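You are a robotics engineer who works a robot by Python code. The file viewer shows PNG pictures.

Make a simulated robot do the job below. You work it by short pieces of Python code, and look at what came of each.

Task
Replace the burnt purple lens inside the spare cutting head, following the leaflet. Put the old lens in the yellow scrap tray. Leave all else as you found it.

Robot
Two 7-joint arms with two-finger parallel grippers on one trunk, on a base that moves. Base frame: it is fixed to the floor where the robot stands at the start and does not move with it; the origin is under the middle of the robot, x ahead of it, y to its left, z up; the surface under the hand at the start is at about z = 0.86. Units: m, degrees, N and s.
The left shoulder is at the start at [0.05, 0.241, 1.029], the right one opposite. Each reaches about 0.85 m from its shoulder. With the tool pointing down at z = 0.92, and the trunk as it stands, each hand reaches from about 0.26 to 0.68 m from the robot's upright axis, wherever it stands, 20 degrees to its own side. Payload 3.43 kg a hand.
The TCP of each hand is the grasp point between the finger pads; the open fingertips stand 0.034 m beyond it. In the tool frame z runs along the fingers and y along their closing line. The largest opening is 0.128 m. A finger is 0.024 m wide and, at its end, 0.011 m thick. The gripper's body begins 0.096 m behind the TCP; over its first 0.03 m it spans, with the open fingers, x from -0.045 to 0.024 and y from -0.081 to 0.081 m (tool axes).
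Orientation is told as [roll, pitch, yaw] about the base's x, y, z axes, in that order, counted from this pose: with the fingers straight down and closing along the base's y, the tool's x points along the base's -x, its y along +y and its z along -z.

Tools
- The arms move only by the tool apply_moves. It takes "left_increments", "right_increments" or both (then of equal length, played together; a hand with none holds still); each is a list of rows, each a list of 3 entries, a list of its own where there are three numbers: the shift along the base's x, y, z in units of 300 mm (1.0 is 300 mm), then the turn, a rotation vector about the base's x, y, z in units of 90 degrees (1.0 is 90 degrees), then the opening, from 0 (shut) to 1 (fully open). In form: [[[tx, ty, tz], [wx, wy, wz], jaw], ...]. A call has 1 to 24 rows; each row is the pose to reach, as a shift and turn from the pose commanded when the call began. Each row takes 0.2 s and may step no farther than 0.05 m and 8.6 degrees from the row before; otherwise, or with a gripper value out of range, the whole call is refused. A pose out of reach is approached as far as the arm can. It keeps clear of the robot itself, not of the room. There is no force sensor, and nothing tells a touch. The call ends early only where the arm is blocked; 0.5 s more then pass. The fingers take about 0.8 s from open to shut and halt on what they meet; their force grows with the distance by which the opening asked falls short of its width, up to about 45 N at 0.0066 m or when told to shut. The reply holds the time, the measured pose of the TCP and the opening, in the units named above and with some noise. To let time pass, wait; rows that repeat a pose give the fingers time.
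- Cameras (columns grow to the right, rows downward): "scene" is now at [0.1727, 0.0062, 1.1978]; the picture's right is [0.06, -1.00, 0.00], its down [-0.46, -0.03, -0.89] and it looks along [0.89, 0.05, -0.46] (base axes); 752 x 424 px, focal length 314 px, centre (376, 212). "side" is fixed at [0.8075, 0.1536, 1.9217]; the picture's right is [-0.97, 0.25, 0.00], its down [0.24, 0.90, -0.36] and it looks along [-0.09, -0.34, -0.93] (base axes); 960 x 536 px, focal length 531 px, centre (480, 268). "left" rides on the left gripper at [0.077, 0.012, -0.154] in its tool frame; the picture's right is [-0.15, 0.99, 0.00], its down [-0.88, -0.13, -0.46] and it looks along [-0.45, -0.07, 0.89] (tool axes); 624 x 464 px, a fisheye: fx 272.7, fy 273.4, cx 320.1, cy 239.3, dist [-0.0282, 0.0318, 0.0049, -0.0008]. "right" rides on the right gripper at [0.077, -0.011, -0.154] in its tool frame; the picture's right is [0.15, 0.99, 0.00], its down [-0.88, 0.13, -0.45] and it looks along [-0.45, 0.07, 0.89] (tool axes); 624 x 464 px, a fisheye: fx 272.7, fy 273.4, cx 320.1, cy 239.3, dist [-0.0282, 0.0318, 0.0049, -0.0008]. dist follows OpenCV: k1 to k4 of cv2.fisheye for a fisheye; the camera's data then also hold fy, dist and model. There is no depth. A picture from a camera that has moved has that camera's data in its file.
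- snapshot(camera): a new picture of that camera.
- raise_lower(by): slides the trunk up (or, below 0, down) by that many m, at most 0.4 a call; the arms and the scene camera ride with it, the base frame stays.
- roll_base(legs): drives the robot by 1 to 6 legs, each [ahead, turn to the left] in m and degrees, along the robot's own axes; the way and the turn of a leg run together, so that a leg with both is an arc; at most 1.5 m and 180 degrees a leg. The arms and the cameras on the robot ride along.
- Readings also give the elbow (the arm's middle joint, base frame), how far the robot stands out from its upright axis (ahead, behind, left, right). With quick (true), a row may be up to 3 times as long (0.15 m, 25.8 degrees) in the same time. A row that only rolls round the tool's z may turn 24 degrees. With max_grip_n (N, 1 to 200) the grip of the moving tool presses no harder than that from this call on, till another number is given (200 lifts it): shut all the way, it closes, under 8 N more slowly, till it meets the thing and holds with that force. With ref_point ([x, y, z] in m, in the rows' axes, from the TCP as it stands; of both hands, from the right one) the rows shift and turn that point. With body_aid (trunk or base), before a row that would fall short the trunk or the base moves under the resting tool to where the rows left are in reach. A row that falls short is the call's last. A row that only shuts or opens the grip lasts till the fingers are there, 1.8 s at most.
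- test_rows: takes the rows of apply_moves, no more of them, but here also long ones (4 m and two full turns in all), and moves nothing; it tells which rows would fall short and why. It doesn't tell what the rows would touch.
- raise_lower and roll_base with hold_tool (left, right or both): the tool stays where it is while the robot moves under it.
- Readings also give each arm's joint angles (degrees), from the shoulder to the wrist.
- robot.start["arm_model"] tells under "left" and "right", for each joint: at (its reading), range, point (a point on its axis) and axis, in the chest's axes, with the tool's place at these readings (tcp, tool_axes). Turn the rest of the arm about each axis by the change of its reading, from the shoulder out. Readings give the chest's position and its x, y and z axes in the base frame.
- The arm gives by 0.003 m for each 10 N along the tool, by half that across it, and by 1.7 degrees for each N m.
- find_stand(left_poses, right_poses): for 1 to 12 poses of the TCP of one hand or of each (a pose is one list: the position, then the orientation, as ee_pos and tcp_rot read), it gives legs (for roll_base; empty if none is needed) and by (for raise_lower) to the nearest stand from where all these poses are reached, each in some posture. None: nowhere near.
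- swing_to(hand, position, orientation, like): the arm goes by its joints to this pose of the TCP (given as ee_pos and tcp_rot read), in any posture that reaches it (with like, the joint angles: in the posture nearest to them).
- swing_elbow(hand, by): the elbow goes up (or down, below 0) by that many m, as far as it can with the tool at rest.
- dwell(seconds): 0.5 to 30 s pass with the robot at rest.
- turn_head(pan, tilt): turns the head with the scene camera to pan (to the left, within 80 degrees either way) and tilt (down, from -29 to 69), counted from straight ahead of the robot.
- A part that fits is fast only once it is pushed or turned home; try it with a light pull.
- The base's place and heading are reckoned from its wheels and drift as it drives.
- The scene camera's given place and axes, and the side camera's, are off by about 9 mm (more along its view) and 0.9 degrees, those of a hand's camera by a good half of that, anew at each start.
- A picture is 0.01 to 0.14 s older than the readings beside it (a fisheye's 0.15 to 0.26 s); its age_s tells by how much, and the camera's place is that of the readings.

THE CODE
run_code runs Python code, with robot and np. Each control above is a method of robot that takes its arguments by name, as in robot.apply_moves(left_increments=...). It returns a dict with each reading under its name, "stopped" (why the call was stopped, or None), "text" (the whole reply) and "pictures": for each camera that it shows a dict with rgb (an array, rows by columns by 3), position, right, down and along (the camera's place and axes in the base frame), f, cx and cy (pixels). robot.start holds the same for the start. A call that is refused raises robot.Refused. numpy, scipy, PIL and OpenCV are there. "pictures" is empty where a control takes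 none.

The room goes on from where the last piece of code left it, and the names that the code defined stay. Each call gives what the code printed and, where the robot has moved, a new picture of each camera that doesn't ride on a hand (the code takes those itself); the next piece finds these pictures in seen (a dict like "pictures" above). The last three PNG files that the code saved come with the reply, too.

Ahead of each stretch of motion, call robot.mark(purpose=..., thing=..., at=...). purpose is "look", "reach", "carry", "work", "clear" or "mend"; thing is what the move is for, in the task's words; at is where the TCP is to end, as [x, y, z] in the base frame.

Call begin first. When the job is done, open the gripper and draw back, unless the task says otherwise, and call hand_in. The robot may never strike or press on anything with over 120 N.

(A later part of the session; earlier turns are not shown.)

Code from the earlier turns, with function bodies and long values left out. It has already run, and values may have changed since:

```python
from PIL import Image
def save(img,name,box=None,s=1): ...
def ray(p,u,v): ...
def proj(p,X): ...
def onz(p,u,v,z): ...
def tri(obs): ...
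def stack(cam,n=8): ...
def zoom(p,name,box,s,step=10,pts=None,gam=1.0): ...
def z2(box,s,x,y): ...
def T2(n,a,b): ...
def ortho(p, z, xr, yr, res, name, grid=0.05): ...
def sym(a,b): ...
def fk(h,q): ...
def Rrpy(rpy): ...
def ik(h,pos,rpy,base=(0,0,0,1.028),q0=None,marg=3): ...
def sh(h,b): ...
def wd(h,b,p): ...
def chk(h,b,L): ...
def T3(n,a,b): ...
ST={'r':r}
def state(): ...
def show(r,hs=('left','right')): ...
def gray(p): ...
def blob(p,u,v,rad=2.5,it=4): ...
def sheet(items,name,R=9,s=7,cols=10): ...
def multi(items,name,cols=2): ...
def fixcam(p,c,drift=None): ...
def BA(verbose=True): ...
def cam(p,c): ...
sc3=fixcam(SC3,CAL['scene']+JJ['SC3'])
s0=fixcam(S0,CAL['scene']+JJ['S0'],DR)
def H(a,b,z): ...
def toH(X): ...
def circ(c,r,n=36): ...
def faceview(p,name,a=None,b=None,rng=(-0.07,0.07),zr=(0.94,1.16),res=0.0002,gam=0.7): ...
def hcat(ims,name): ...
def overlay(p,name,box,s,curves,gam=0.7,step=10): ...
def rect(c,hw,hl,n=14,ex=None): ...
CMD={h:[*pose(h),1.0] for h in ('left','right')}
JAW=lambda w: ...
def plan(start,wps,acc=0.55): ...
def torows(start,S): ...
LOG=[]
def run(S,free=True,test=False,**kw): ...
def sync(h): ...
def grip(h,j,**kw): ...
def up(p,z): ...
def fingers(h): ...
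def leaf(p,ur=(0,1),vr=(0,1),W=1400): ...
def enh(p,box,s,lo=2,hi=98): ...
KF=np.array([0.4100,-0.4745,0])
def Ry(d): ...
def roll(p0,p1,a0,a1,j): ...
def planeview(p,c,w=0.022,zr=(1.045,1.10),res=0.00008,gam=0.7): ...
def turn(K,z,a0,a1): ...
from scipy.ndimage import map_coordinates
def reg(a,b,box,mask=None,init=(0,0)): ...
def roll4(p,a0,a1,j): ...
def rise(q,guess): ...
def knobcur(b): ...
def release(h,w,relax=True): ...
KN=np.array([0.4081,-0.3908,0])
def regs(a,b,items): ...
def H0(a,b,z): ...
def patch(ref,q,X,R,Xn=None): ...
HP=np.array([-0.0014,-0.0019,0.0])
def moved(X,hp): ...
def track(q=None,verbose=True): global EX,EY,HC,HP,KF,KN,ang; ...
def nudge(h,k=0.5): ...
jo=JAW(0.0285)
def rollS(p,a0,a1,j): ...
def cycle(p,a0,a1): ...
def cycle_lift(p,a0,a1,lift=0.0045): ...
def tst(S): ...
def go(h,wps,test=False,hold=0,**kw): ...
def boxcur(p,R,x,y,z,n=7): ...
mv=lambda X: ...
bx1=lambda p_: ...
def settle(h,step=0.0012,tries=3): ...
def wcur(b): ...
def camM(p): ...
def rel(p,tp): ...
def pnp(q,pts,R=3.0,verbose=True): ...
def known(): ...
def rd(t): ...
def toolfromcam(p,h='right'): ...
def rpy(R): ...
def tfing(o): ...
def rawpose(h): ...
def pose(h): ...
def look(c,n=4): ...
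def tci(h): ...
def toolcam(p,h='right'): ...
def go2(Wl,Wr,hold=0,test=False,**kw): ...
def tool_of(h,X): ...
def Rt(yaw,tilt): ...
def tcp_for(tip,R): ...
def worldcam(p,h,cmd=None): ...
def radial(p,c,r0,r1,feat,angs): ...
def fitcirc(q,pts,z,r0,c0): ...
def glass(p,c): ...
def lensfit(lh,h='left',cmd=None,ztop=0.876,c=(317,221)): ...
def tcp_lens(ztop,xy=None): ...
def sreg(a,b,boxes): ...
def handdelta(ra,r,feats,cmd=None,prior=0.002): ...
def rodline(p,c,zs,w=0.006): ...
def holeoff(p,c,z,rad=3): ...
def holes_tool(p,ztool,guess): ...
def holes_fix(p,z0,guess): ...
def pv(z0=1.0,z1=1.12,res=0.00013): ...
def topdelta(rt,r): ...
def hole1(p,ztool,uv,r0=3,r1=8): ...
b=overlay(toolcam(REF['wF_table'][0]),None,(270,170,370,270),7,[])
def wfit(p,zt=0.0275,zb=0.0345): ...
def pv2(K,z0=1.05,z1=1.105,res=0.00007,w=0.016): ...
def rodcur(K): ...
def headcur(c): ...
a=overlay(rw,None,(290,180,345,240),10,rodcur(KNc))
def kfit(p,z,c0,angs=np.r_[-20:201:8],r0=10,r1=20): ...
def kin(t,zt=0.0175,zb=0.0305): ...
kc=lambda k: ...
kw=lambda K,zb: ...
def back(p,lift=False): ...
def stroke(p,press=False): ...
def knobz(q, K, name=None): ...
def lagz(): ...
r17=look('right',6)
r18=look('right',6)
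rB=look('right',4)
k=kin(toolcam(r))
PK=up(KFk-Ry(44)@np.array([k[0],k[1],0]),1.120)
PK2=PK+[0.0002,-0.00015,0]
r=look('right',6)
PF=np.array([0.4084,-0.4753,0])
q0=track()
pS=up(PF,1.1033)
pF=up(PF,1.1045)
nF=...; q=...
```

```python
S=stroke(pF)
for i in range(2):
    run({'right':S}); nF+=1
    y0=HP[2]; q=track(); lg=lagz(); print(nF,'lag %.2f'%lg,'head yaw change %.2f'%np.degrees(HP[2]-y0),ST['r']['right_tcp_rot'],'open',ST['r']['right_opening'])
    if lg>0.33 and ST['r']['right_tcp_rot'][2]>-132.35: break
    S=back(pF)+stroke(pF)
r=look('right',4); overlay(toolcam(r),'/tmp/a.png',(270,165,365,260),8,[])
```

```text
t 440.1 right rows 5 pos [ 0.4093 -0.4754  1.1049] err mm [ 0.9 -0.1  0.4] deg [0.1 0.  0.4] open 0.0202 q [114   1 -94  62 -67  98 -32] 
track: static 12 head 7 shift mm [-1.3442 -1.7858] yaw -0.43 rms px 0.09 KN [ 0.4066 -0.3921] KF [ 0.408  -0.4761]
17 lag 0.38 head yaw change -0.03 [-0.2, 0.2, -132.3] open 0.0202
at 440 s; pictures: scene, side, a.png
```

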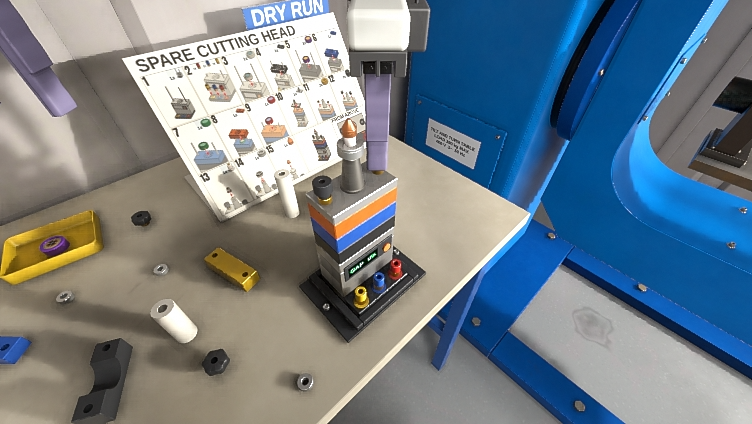

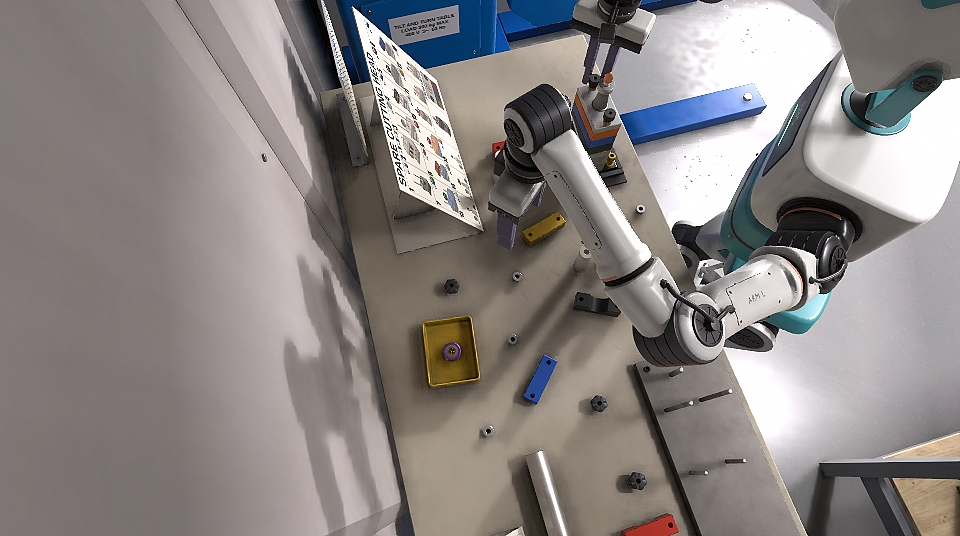

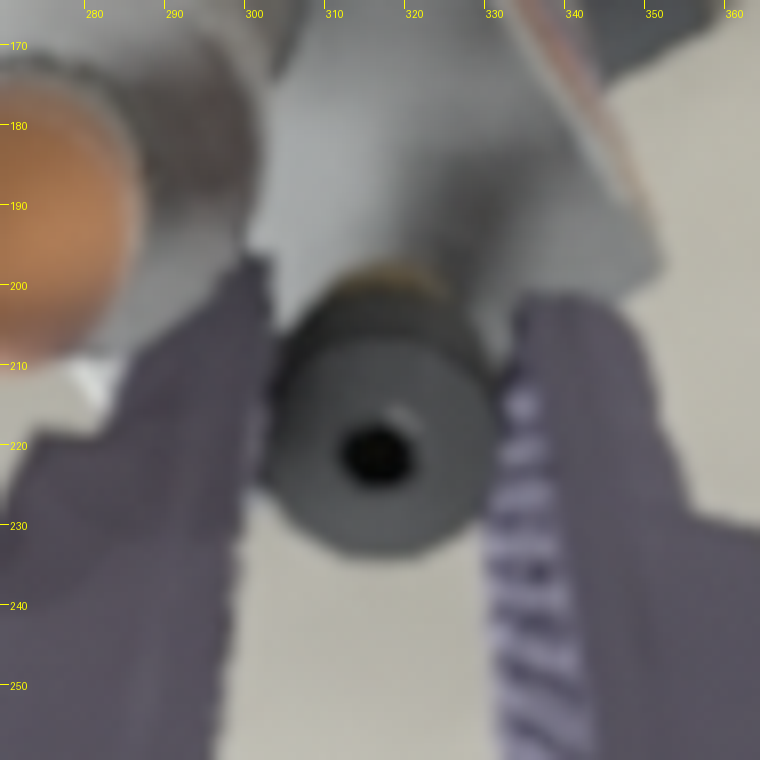

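```python
run({'right':back(pF)+stroke(pF)}); nF+=1
print(nF,'lag %.2f'%lagz(),ST['r']['right_tcp_rot'])
z0=pose('right')[0][2]; qa=track()
run({'right':[(pF+[0,0,0.0015],Ry(-44),0.0),(pF+[0,0,0.003],Ry(-44),0.0)]})
print('hand rose mm',(pose('right')[0][2]-z0)*1000); qb=track()
sreg(qa,qb,{'finger':(364,150,390,176),'near knob':(310,172,333,204),'disp':(345,250,392,282)})
```

```text
t 443.8 right rows 10 pos [ 0.4088 -0.477   1.1044] err mm [ 0.4 -1.7 -0.1] deg [-0.   0.  -0.2] open 0.0204 q [114   1 -95  62 -66  97 -32] 
18 lag -0.17 [0.0, 0.1, -132.8]
track: static 12 head 7 shift mm [-1.3094 -1.5657] yaw -0.29 rms px 0.08 KN [ 0.4065 -0.3919] KF [ 0.4082 -0.4758]
t 444.3 right rows 2 pos [ 0.4089 -0.477   1.1044] err mm [ 0.5 -1.7 -3.1] deg [-0.   0.1 -0.2] open 0.0204 q [114   1 -95  62 -66  97 -32] 
hand rose mm 0.006251880491969786
track: static 12 head 7 shift mm [-1.3102 -1.5823] yaw -0.28 rms px 0.09 KN [ 0.4065 -0.3919] KF [ 0.4082 -0.4759]
   finger [ 0.   -0.12]
   near knob [-0.02 -0.11]
   disp [ 0.02 -0.02]
at 444 s; pictures: scene, side
```

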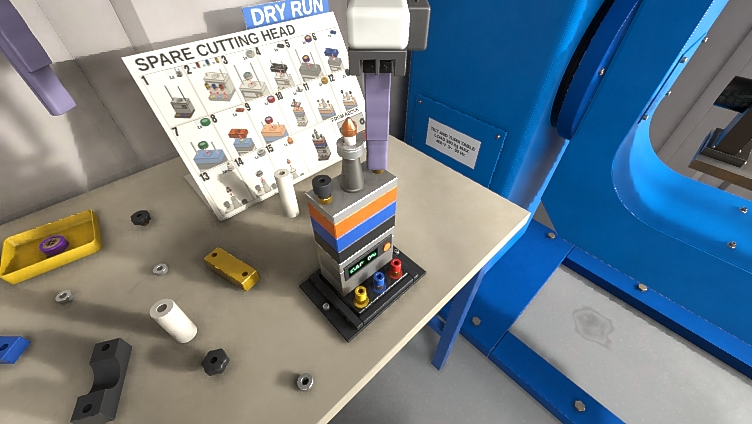

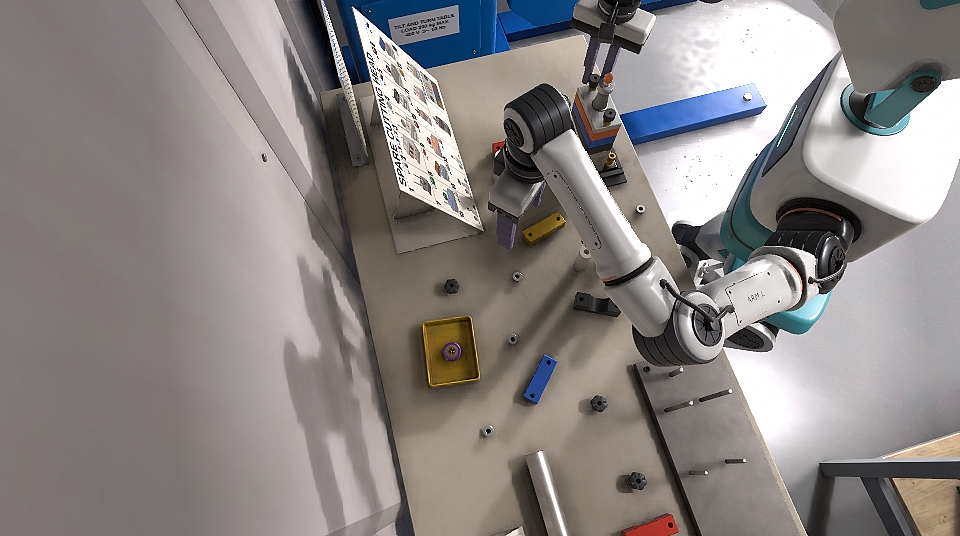

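```python
rG=look('right',8)
robot.mark(purpose='clear',thing='black knob',at=up(PF,1.2).tolist())
run({'right':[(pF,Ry(-44),0.0),(pF,Ry(-44),jo)]})
rO=look('right',8)
zoom(rO,'/tmp/a.png',(0,0,624,464),2,50,gam=0.8)
hcat([overlay(rG,None,(270,165,365,260),7,[]),overlay(rO,None,(270,165,365,260),7,[])],'/tmp/b.png')
```

```text
t 445.2 right rows 2 pos [ 0.4087 -0.4767  1.105 ] err mm [ 0.3 -1.4  0.5] deg [-0.   0.  -0.2] open 0.0287 q [114   1 -95  62 -66  97 -32]
at 445 s; pictures: scene, side, a.png, b.png
```

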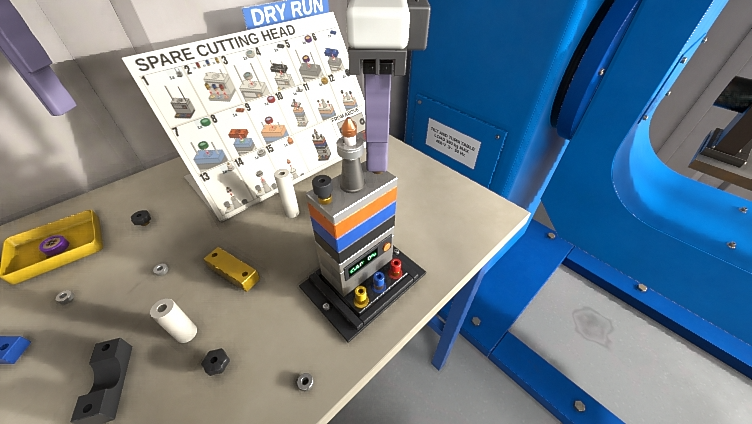

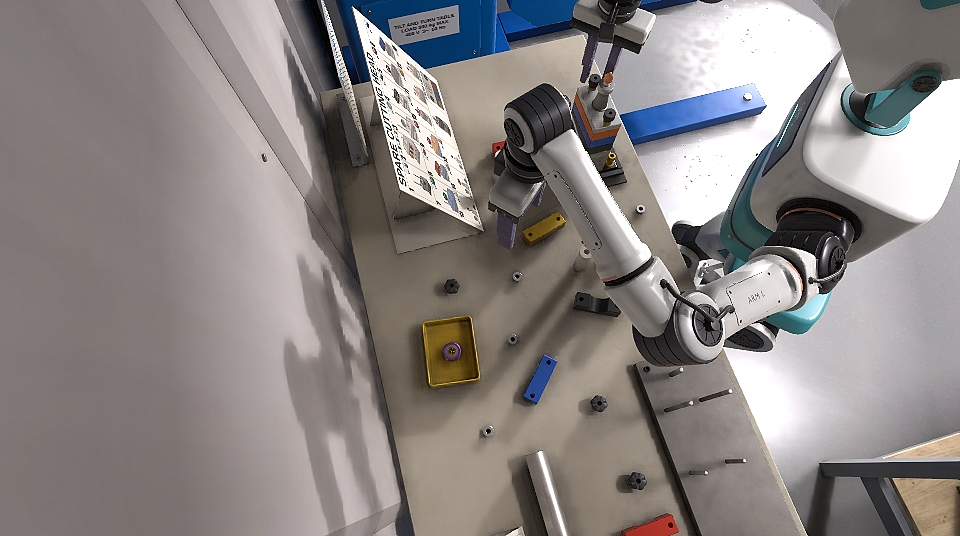

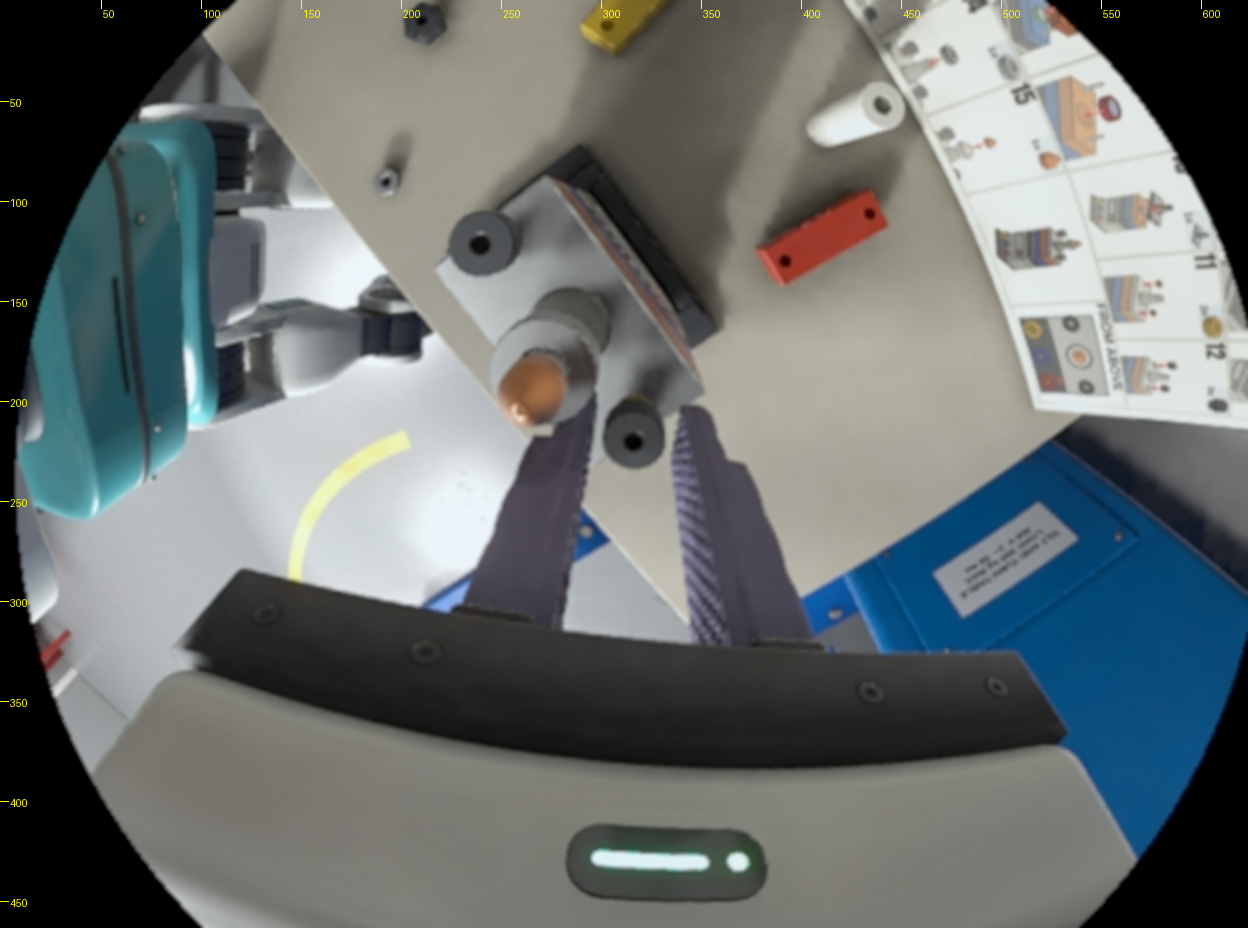

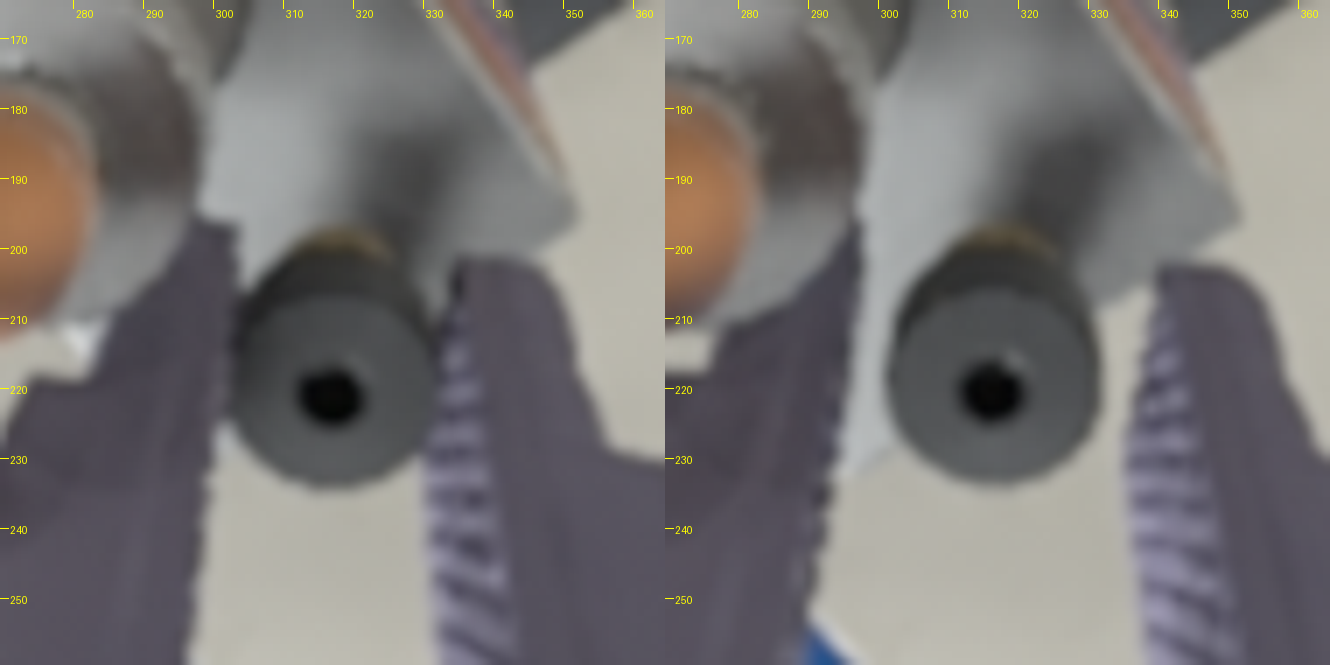

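```python
FF=[((183,80,203,100),0.87),((378,92,445,143),0.875),((403,38,455,75),0.93),((490,110,545,140),0.92),((505,150,555,200),0.92),((462,248,542,310),0.8),((140,210,208,260),0.0),((150,135,215,180),0.15),((55,95,85,125),0.45),((288,0,335,30),0.875),((520,35,565,90),0.97)]
x=handdelta(rG,rO,FF,prior=0.02)
for r_ in LOG[-32:]:
    if abs(r_['right_tcp_rot'][2]+132.6)<2: print(round(r_['t'],1),r_['right_tcp_rot'],r_['right_joint angles'],r_['right_opening'])
```

```text
hand moved mm [ 0.34 -0.26  0.59] deg [ 0.01 -0.02 -0.08] sd [0.14 0.16 0.14] rms 0.03
363.3 [-0.2, 0.1, -132.7] [117.4, -4.2, -94.6, 68.6, -62.0, 93.9, -20.5] 0.0206
367.0 [-0.2, 0.2, -132.7] [117.0, -4.0, -94.2, 69.0, -62.6, 94.0, -20.2] 0.0205
370.7 [-0.2, 0.1, -132.4] [116.9, -4.3, -94.0, 68.6, -62.8, 94.4, -20.5] 0.0207
374.2 [-0.1, 0.0, -132.3] [117.8, -4.2, -95.0, 68.5, -61.6, 93.8, -21.2] 0.0207
374.8 [-0.1, -0.1, -132.3] [117.8, -4.2, -94.9, 68.6, -61.6, 93.9, -21.0] 0.0205
375.7 [0.0, -0.1, -132.8] [117.8, -4.3, -95.0, 68.5, -61.6, 93.9, -20.6] 0.0285
440.1 [-0.2, 0.2, -132.3] [113.7, 1.4, -94.4, 62.5, -67.0, 97.5, -31.9] 0.0202
443.8 [0.0, 0.1, -132.8] [114.2, 1.3, -95.0, 62.5, -66.4, 97.2, -31.5] 0.0204
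444.3 [-0.1, 0.1, -132.8] [114.2, 1.4, -95.0, 62.5, -66.4, 97.3, -31.5] 0.0204
445.2 [-0.1, 0.1, -132.8] [114.1, 1.3, -94.9, 62.4, -66.5, 97.3, -31.5] 0.0287
at 445 s; pictures: none, as the robot has not moved
```

```python
def crescent(p,name):
    g=np.asarray(p['rgb'],float); us=np.arange(314.5,319.6,0.5); vs=np.arange(192,240,0.05)
    V,U=np.meshgrid(vs,us,indexing='ij'); C=np.stack([map_coordinates(g[...,k],[V,U],order=3).mean(1) for k in range(3)],1)
    yb=(C[:,0]-C[:,2])/(C.sum(1)); m=vs<206; w_=(yb[m]-np.percentile(yb[m],20)).clip(0)**2; vw=(vs[m]*w_).sum()/w_.sum()
    gr=np.gradient(C.mean(1)); m=(vs>230)&(vs<238); w_=gr[m].clip(0)**2; vb=(vs[m]*w_).sum()/w_.sum()
    m=(vs>215)&(vs<227); w_=(C.mean(1)[m].max()-C.mean(1)[m])**2; vh=(vs[m]*w_).sum()/w_.sum()
    print(name,'washer %.2f knob edge %.2f hole %.2f  diff %.2f'%(vw,vb,vh,vb-vw))
for p,n in ((r17,'near17'),(r18,'near18'),(rB,'near18 pull'),(r,'far17'),(rG,'far18 pull'),(rO,'far18 open')): crescent(p,n)
l=look('left',10); lw=worldcam(l,'left'); q=track(look('scene',10))
hcat([planeview(lw,KF.copy(),0.02,(1.045,1.10),0.00007),planeview(lw,KN.copy(),0.02,(1.045,1.10),0.00007)],'/tmp/a.png')
```

```text
near17 washer 198.74 knob edge 234.54 hole 221.08  diff 35.80
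near18 washer 198.81 knob edge 234.57 hole 221.39  diff 35.77
near18 pull washer 198.12 knob edge 233.79 hole 221.96  diff 35.66
far17 washer 199.59 knob edge 234.67 hole 221.68  diff 35.08
far18 pull washer 199.29 knob edge 234.58 hole 221.35  diff 35.29
far18 open washer 198.67 knob edge 233.96 hole 220.83  diff 35.29
track: static 12 head 7 shift mm [-1.3564 -1.5952] yaw -0.29 rms px 0.10 KN [ 0.4065 -0.3919] KF [ 0.4081 -0.4759]
at 445 s; pictures: a.png
```

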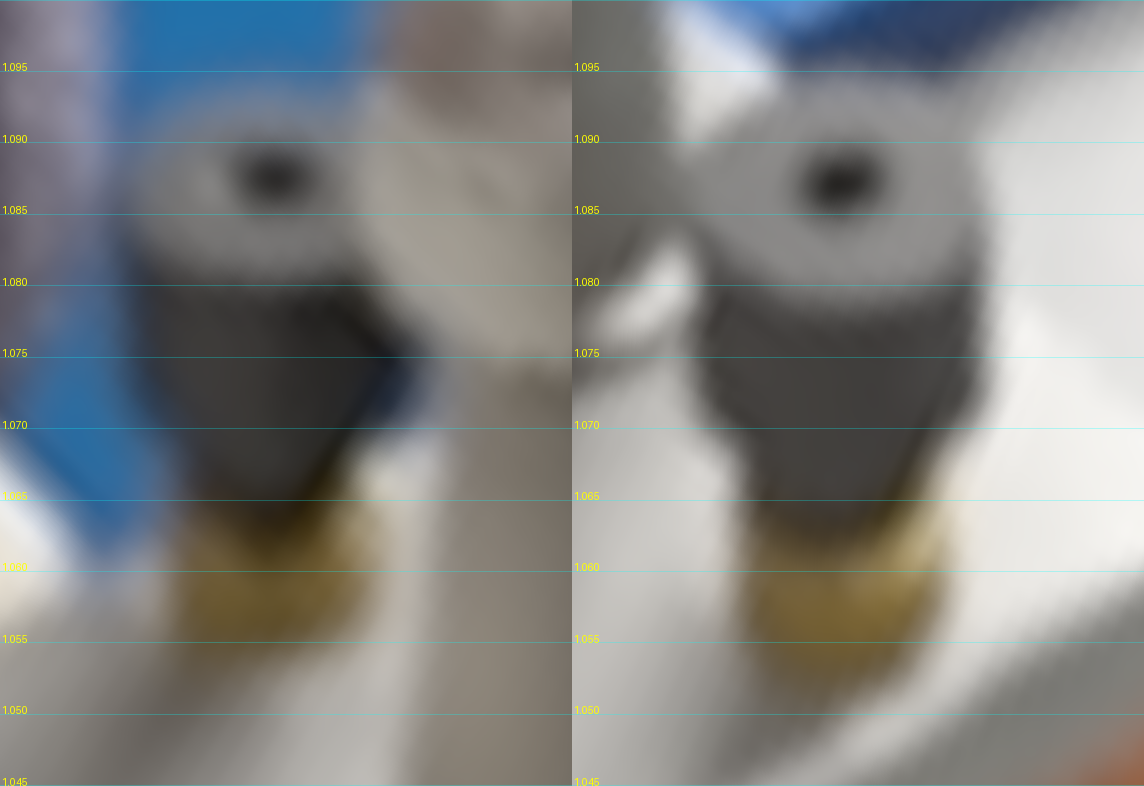

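```python
robot.mark(purpose='work',thing='black knob',at=pF.tolist())
run({'right':rollS(pF,-44,44,jo)})
zs=[]
for i in range(4):
    q=track(look('scene',10),verbose=False); zs.append((knobz(q,KF),knobz(q,KN)))
print(np.round(zs,4)); print(HP)
hcat([overlay(sc3,None,(358,138,396,180),16,[]),overlay(q,None,(358,138,396,180),16,[])],'/tmp/a.png')
sreg(sc3,q,{'knob top':(369,143,385,156),'knob low':(368,155,386,165),'washer':(369,166,385,175),'plate corner':(385,170,400,190),'N knob top':(310,172,330,187),'N washer':(314,197,331,206),'N corner':(322,205,345,226)})
```

```text
t 446.5 right rows 4 pos [ 0.4079 -0.4754  1.1053] err mm [-0.5 -0.1  0.8] deg [ 0.3 -0.  -0.2] open 0.0287 q [ 110    2  -88   62  -73  101 -118] 
[[1.0843 1.0845]
 [1.0843 1.0845]
 [1.0843 1.0845]
 [1.0843 1.0845]]
[-0.0013 -0.0015 -0.0046]
   knob top [ 2.   -0.07]
   knob low [2.11 0.18]
   washer [2.35 0.03]
   plate corner [2.14 0.01]
   N knob top [ 1.65 -0.54]
   N washer [ 2.33 -0.3 ]
   N corner [ 2.34 -0.34]
at 446 s; pictures: scene, side, a.png
```

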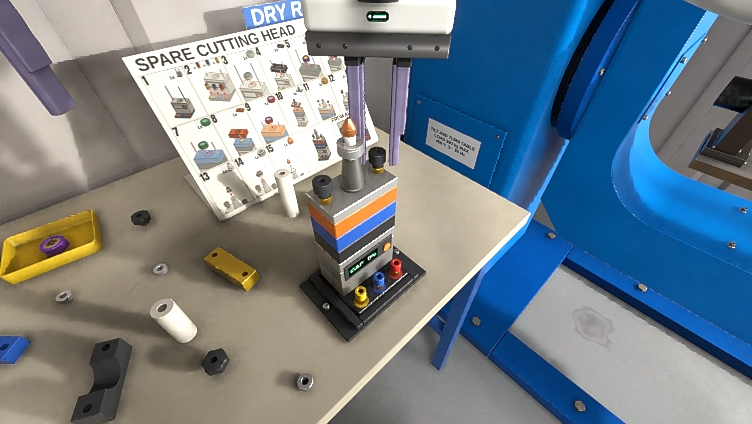

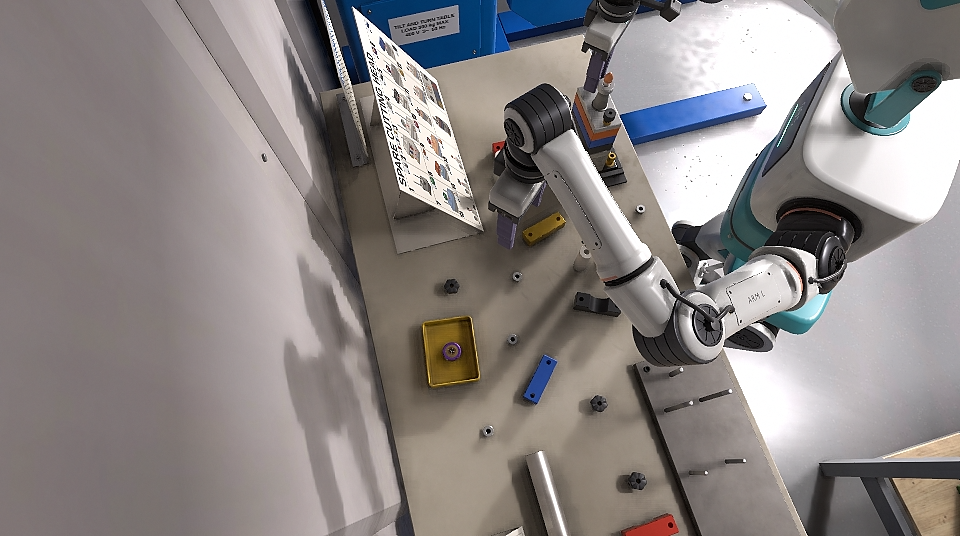

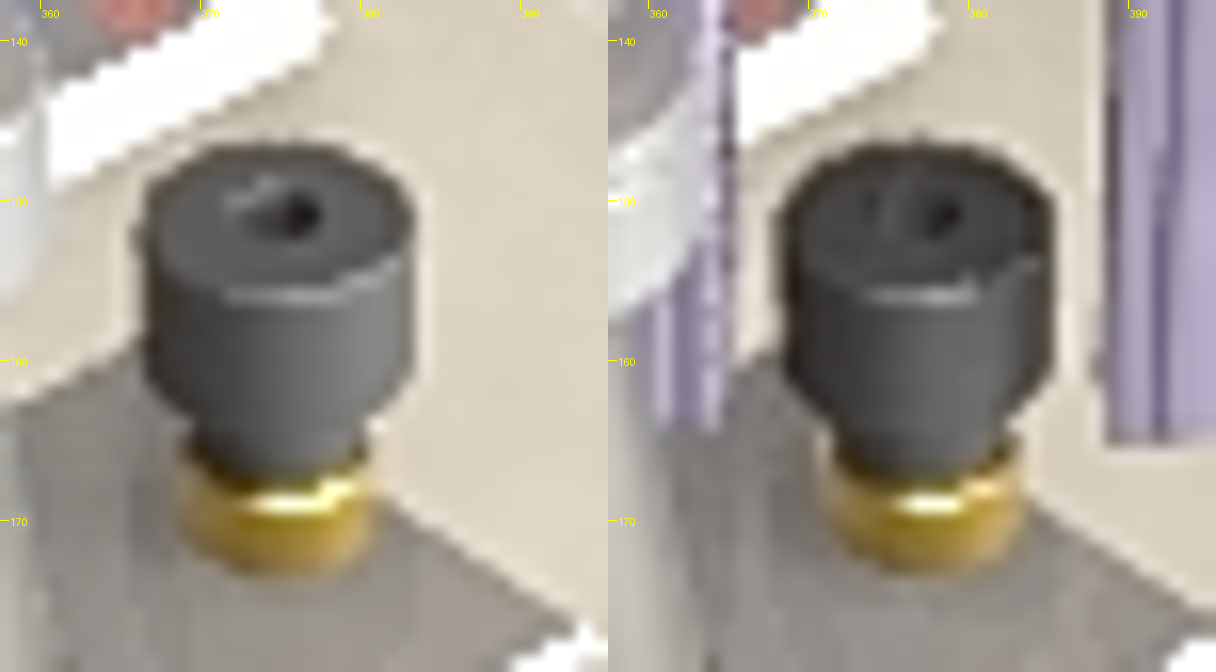

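```python
RREST=np.array([0.37,-0.65,1.20])
robot.mark(purpose='clear',thing='spare cutting head',at=RREST.tolist())
W=[dict(p=up(PF,1.145),v=0.12,r=0.015),dict(p=[0.403,-0.53,1.18],r=0.03,j=JAW(0.04)),dict(p=RREST,j=1.0)]
go('right',W,hold=1)
q=track(look('scene',10)); print('knob tops',knobz(q,KN),knobz(q,KF))
hcat([overlay(sc3,None,(290,105,430,345),4.5,[],step=20),overlay(q,None,(290,105,430,345),4.5,[],step=20)],'/tmp/a.png')
s0=robot.start['pictures']['side']; s1=look('side',6)
hcat([overlay(s0,None,(380,20,760,536),1.8,[],step=50),overlay(s1,None,(380,20,760,536),1.8,[],step=50)],'/tmp/b.png')
a=overlay(sc3,None,(0,0,752,424),1.5,[],step=50); b=overlay(q,None,(0,0,752,424),1.5,[],step=50)
im=Image.new('RGB',(a.width,a.height*2)); im.paste(a,(0,0)); im.paste(b,(0,a.height)); im.save('/tmp/c.png')
```

```text
Traceback (most recent call last):
  File "code129", line 4, in <module>
    go('right',W,hold=1)
    ~~^^^^^^^^^^^^^^^^^^
  File "code49", line 12, in go
    if 'every row is in reach' not in t: raise RuntimeError(t)
                                         ^^^^^^^^^^^^^^^^^^^^^
RuntimeError: right hand would fall short: row 8 (row 8: joint 6 at its end (1 is at the shoulder); short by 0.003 m and 0.0 degrees; another posture of the arm reaches the last pose; with body_aid the robot looks for a place from which the rows are in reach)
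at 446 s; pictures: scene, side
```

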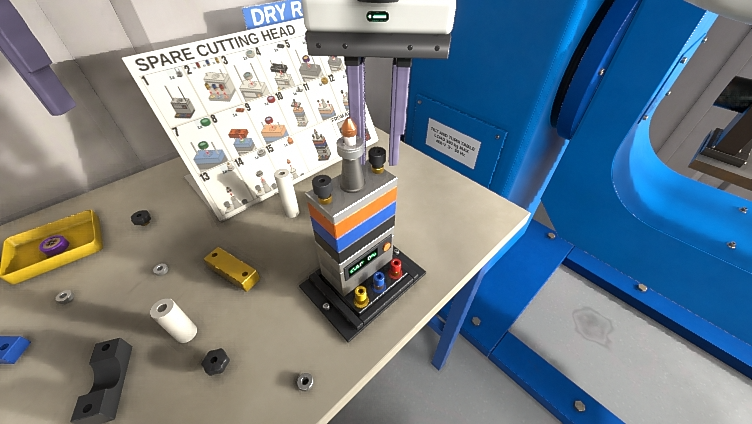

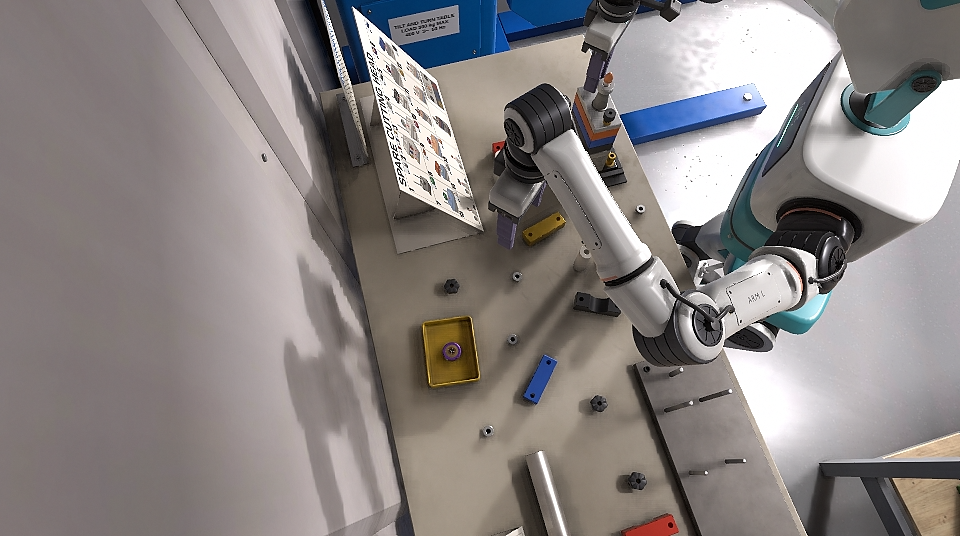

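```python
RREST=np.array([0.33,-0.62,1.145])
W=[dict(p=up(PF,1.142),v=0.12,r=0.012),dict(p=[0.398,-0.53,1.15],r=0.02,j=JAW(0.036)),dict(p=RREST,j=1.0)]
print(go('right',W,test=True))
robot.mark(purpose='clear',thing='spare cutting head',at=RREST.tolist())
go('right',W,hold=1)
q=track(look('scene',10)); print('knob tops',knobz(q,KN),knobz(q,KF))
hcat([overlay(sc3,None,(290,105,430,345),4.5,[],step=20),overlay(q,None,(290,105,430,345),4.5,[],step=20)],'/tmp/a.png')
s0=robot.start['pictures']['side']; s1=look('side',6)
hcat([overlay(s0,None,(380,20,760,536),1.8,[],step=50),overlay(s1,None,(380,20,760,536),1.8,[],step=50)],'/tmp/b.png')
a=overlay(sc3,None,(0,0,752,424),1.5,[],step=50); b=overlay(q,None,(0,0,752,424),1.5,[],step=50)
im=Image.new('RGB',(a.width,a.height*2)); im.paste(a,(0,0)); im.paste(b,(0,a.height)); im.save('/tmp/c.png')
```

```text
every row is in reach
t 448.2 right rows 8 pos [ 0.3289 -0.6197  1.1453] err mm [-1.1  0.3  0.3] deg [-0.   0.1 -0.1] open 0.1274 q [ 115   18  -93   61  -71  106 -137] 
track: static 12 head 7 shift mm [-1.3896 -1.6889] yaw -0.46 rms px 0.13 KN [ 0.4066 -0.392 ] KF [ 0.408 -0.476]
knob tops 1.084475925554989 1.0844617301334227
at 448 s; pictures: scene, side, a.png, b.png, c.png
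```

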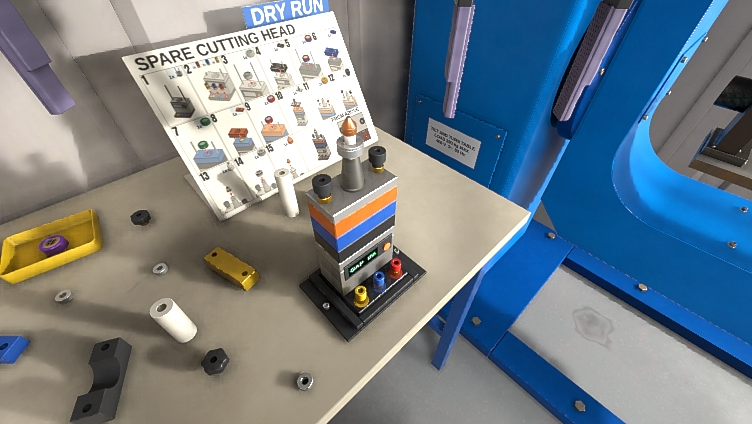

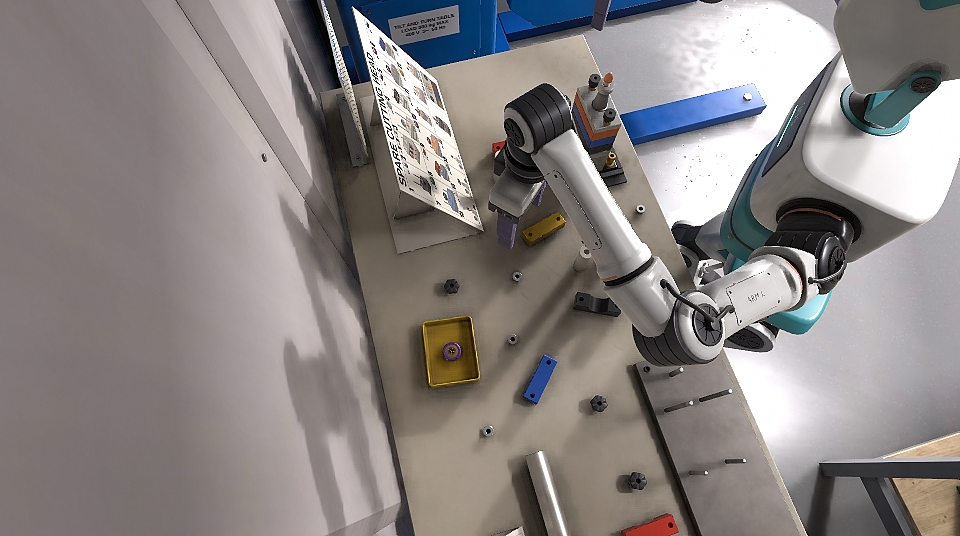

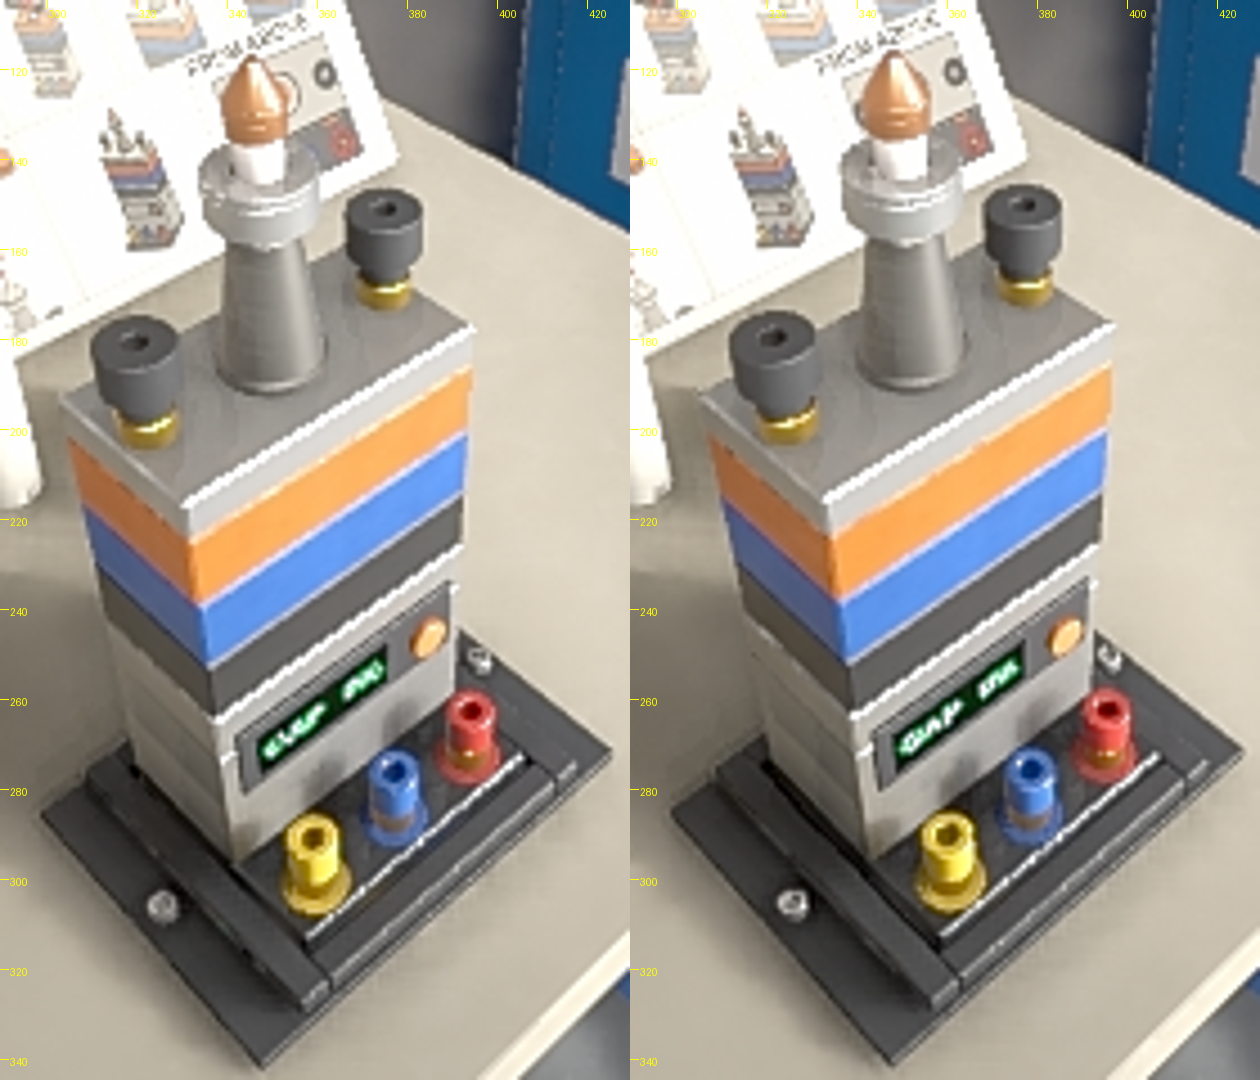

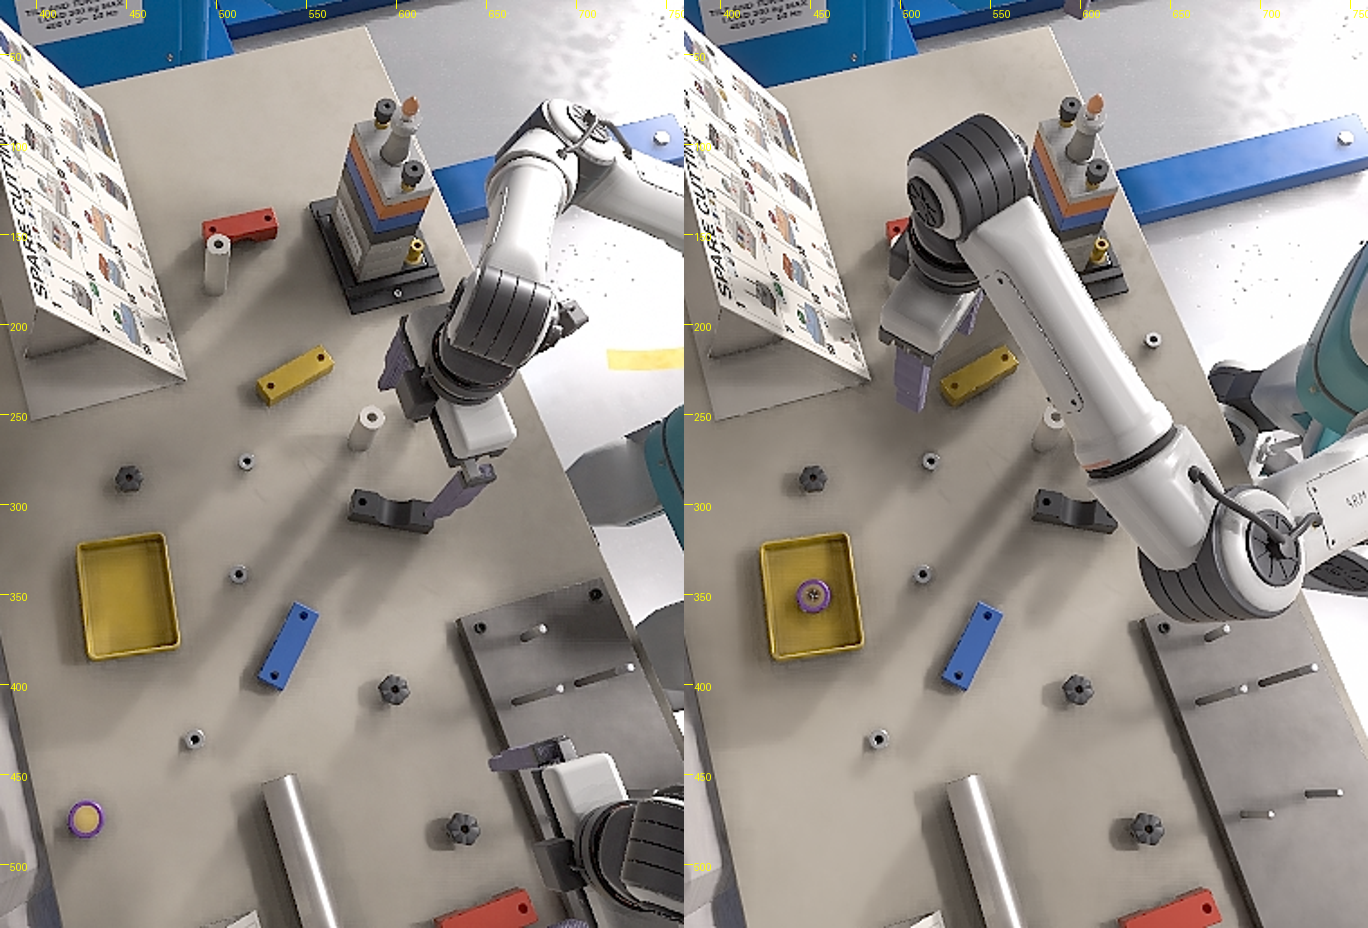

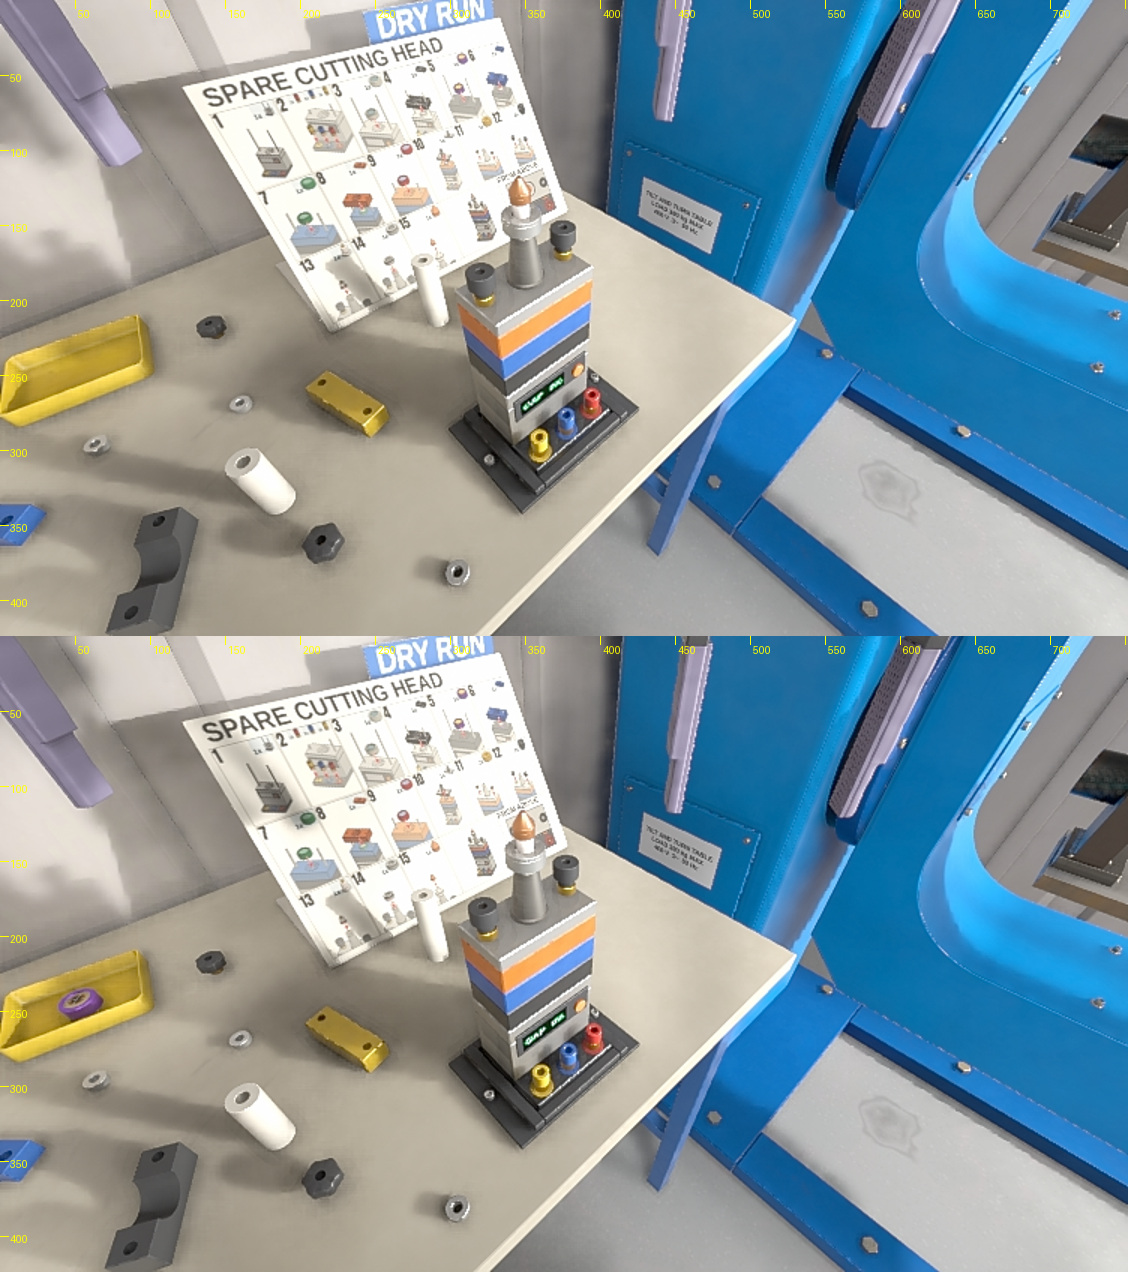

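```python
a=overlay(s0,None,(300,0,960,536),1.1,[],step=100); b=overlay(s1,None,(300,0,960,536),1.1,[],step=100)
hcat([a,b],'/tmp/a.png')
sreg(s0,s1,{'tray corner':(420,312,445,335),'knob1':(442,276,462,296),'nut1':(509,268,526,285),'nut2':(505,331,522,348),'nut3':(480,423,497,440),'blue bar':(522,353,560,405),'yellow bar':(521,212,568,246),'knob2':(588,393,610,414),'knob3':(627,470,649,492),'tube':(525,448,570,500),'red bar':(625,512,680,536),'clamp':(571,290,600,315),'leaflet':(380,120,440,200)})
print({h:(np.round(CMD[h][0],3),ST['r'][h+'_opening']) for h in CMD})
```

```text
tray corner [-0.03 -0.11]
   knob1 [-0.04 -0.05]
   nut1 [0.01 0.11]
   nut2 [-0.02  0.12]
   nut3 [-0.01 -0.  ]
   blue bar [0.09 0.07]
   yellow bar [-0.05  0.21]
   knob2 [ 0.02 -0.01]
   knob3 [ 0.   -0.06]
   tube [-0.   -0.14]
   red bar [-0.56 -0.13]
   clamp [-0.06 -0.16]
   leaflet [-0.02 -0.01]
{'left': (array([ 0.65 , -0.188,  1.18 ]), 0.077), 'right': (array([ 0.33 , -0.62 ,  1.145]), 0.1274)}
at 448 s; pictures: a.png
```

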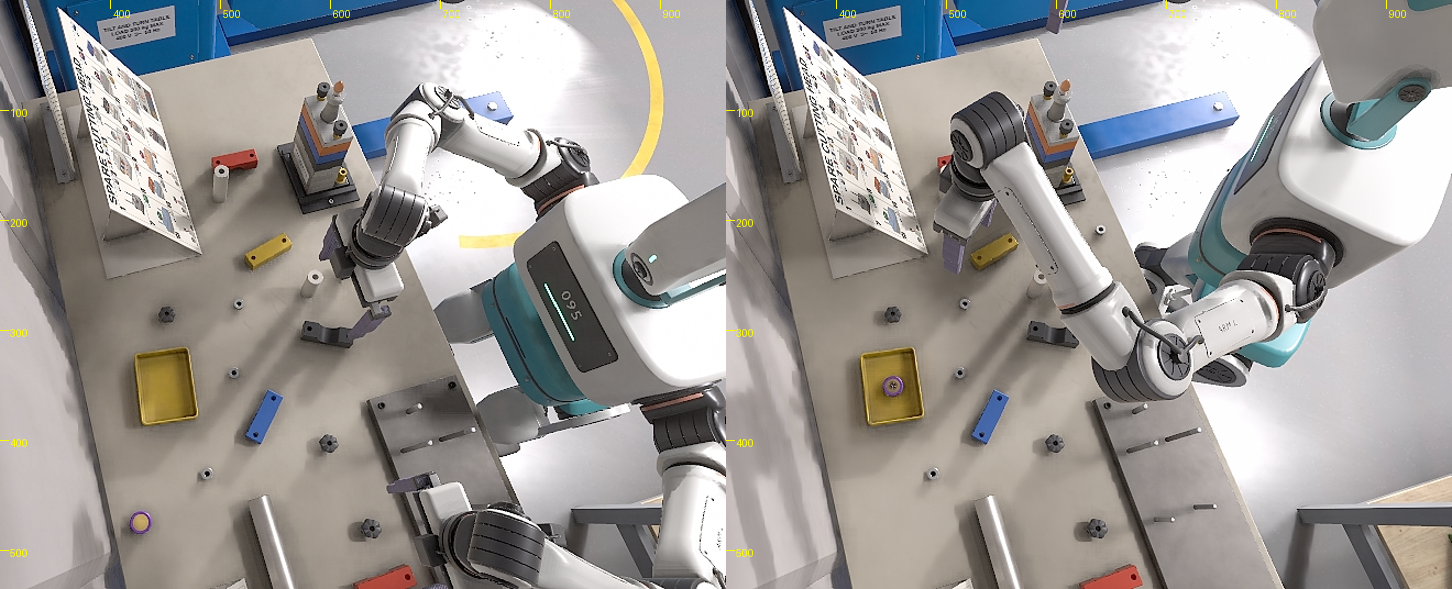

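Request:
hand_in()

```text
Handed in.
```

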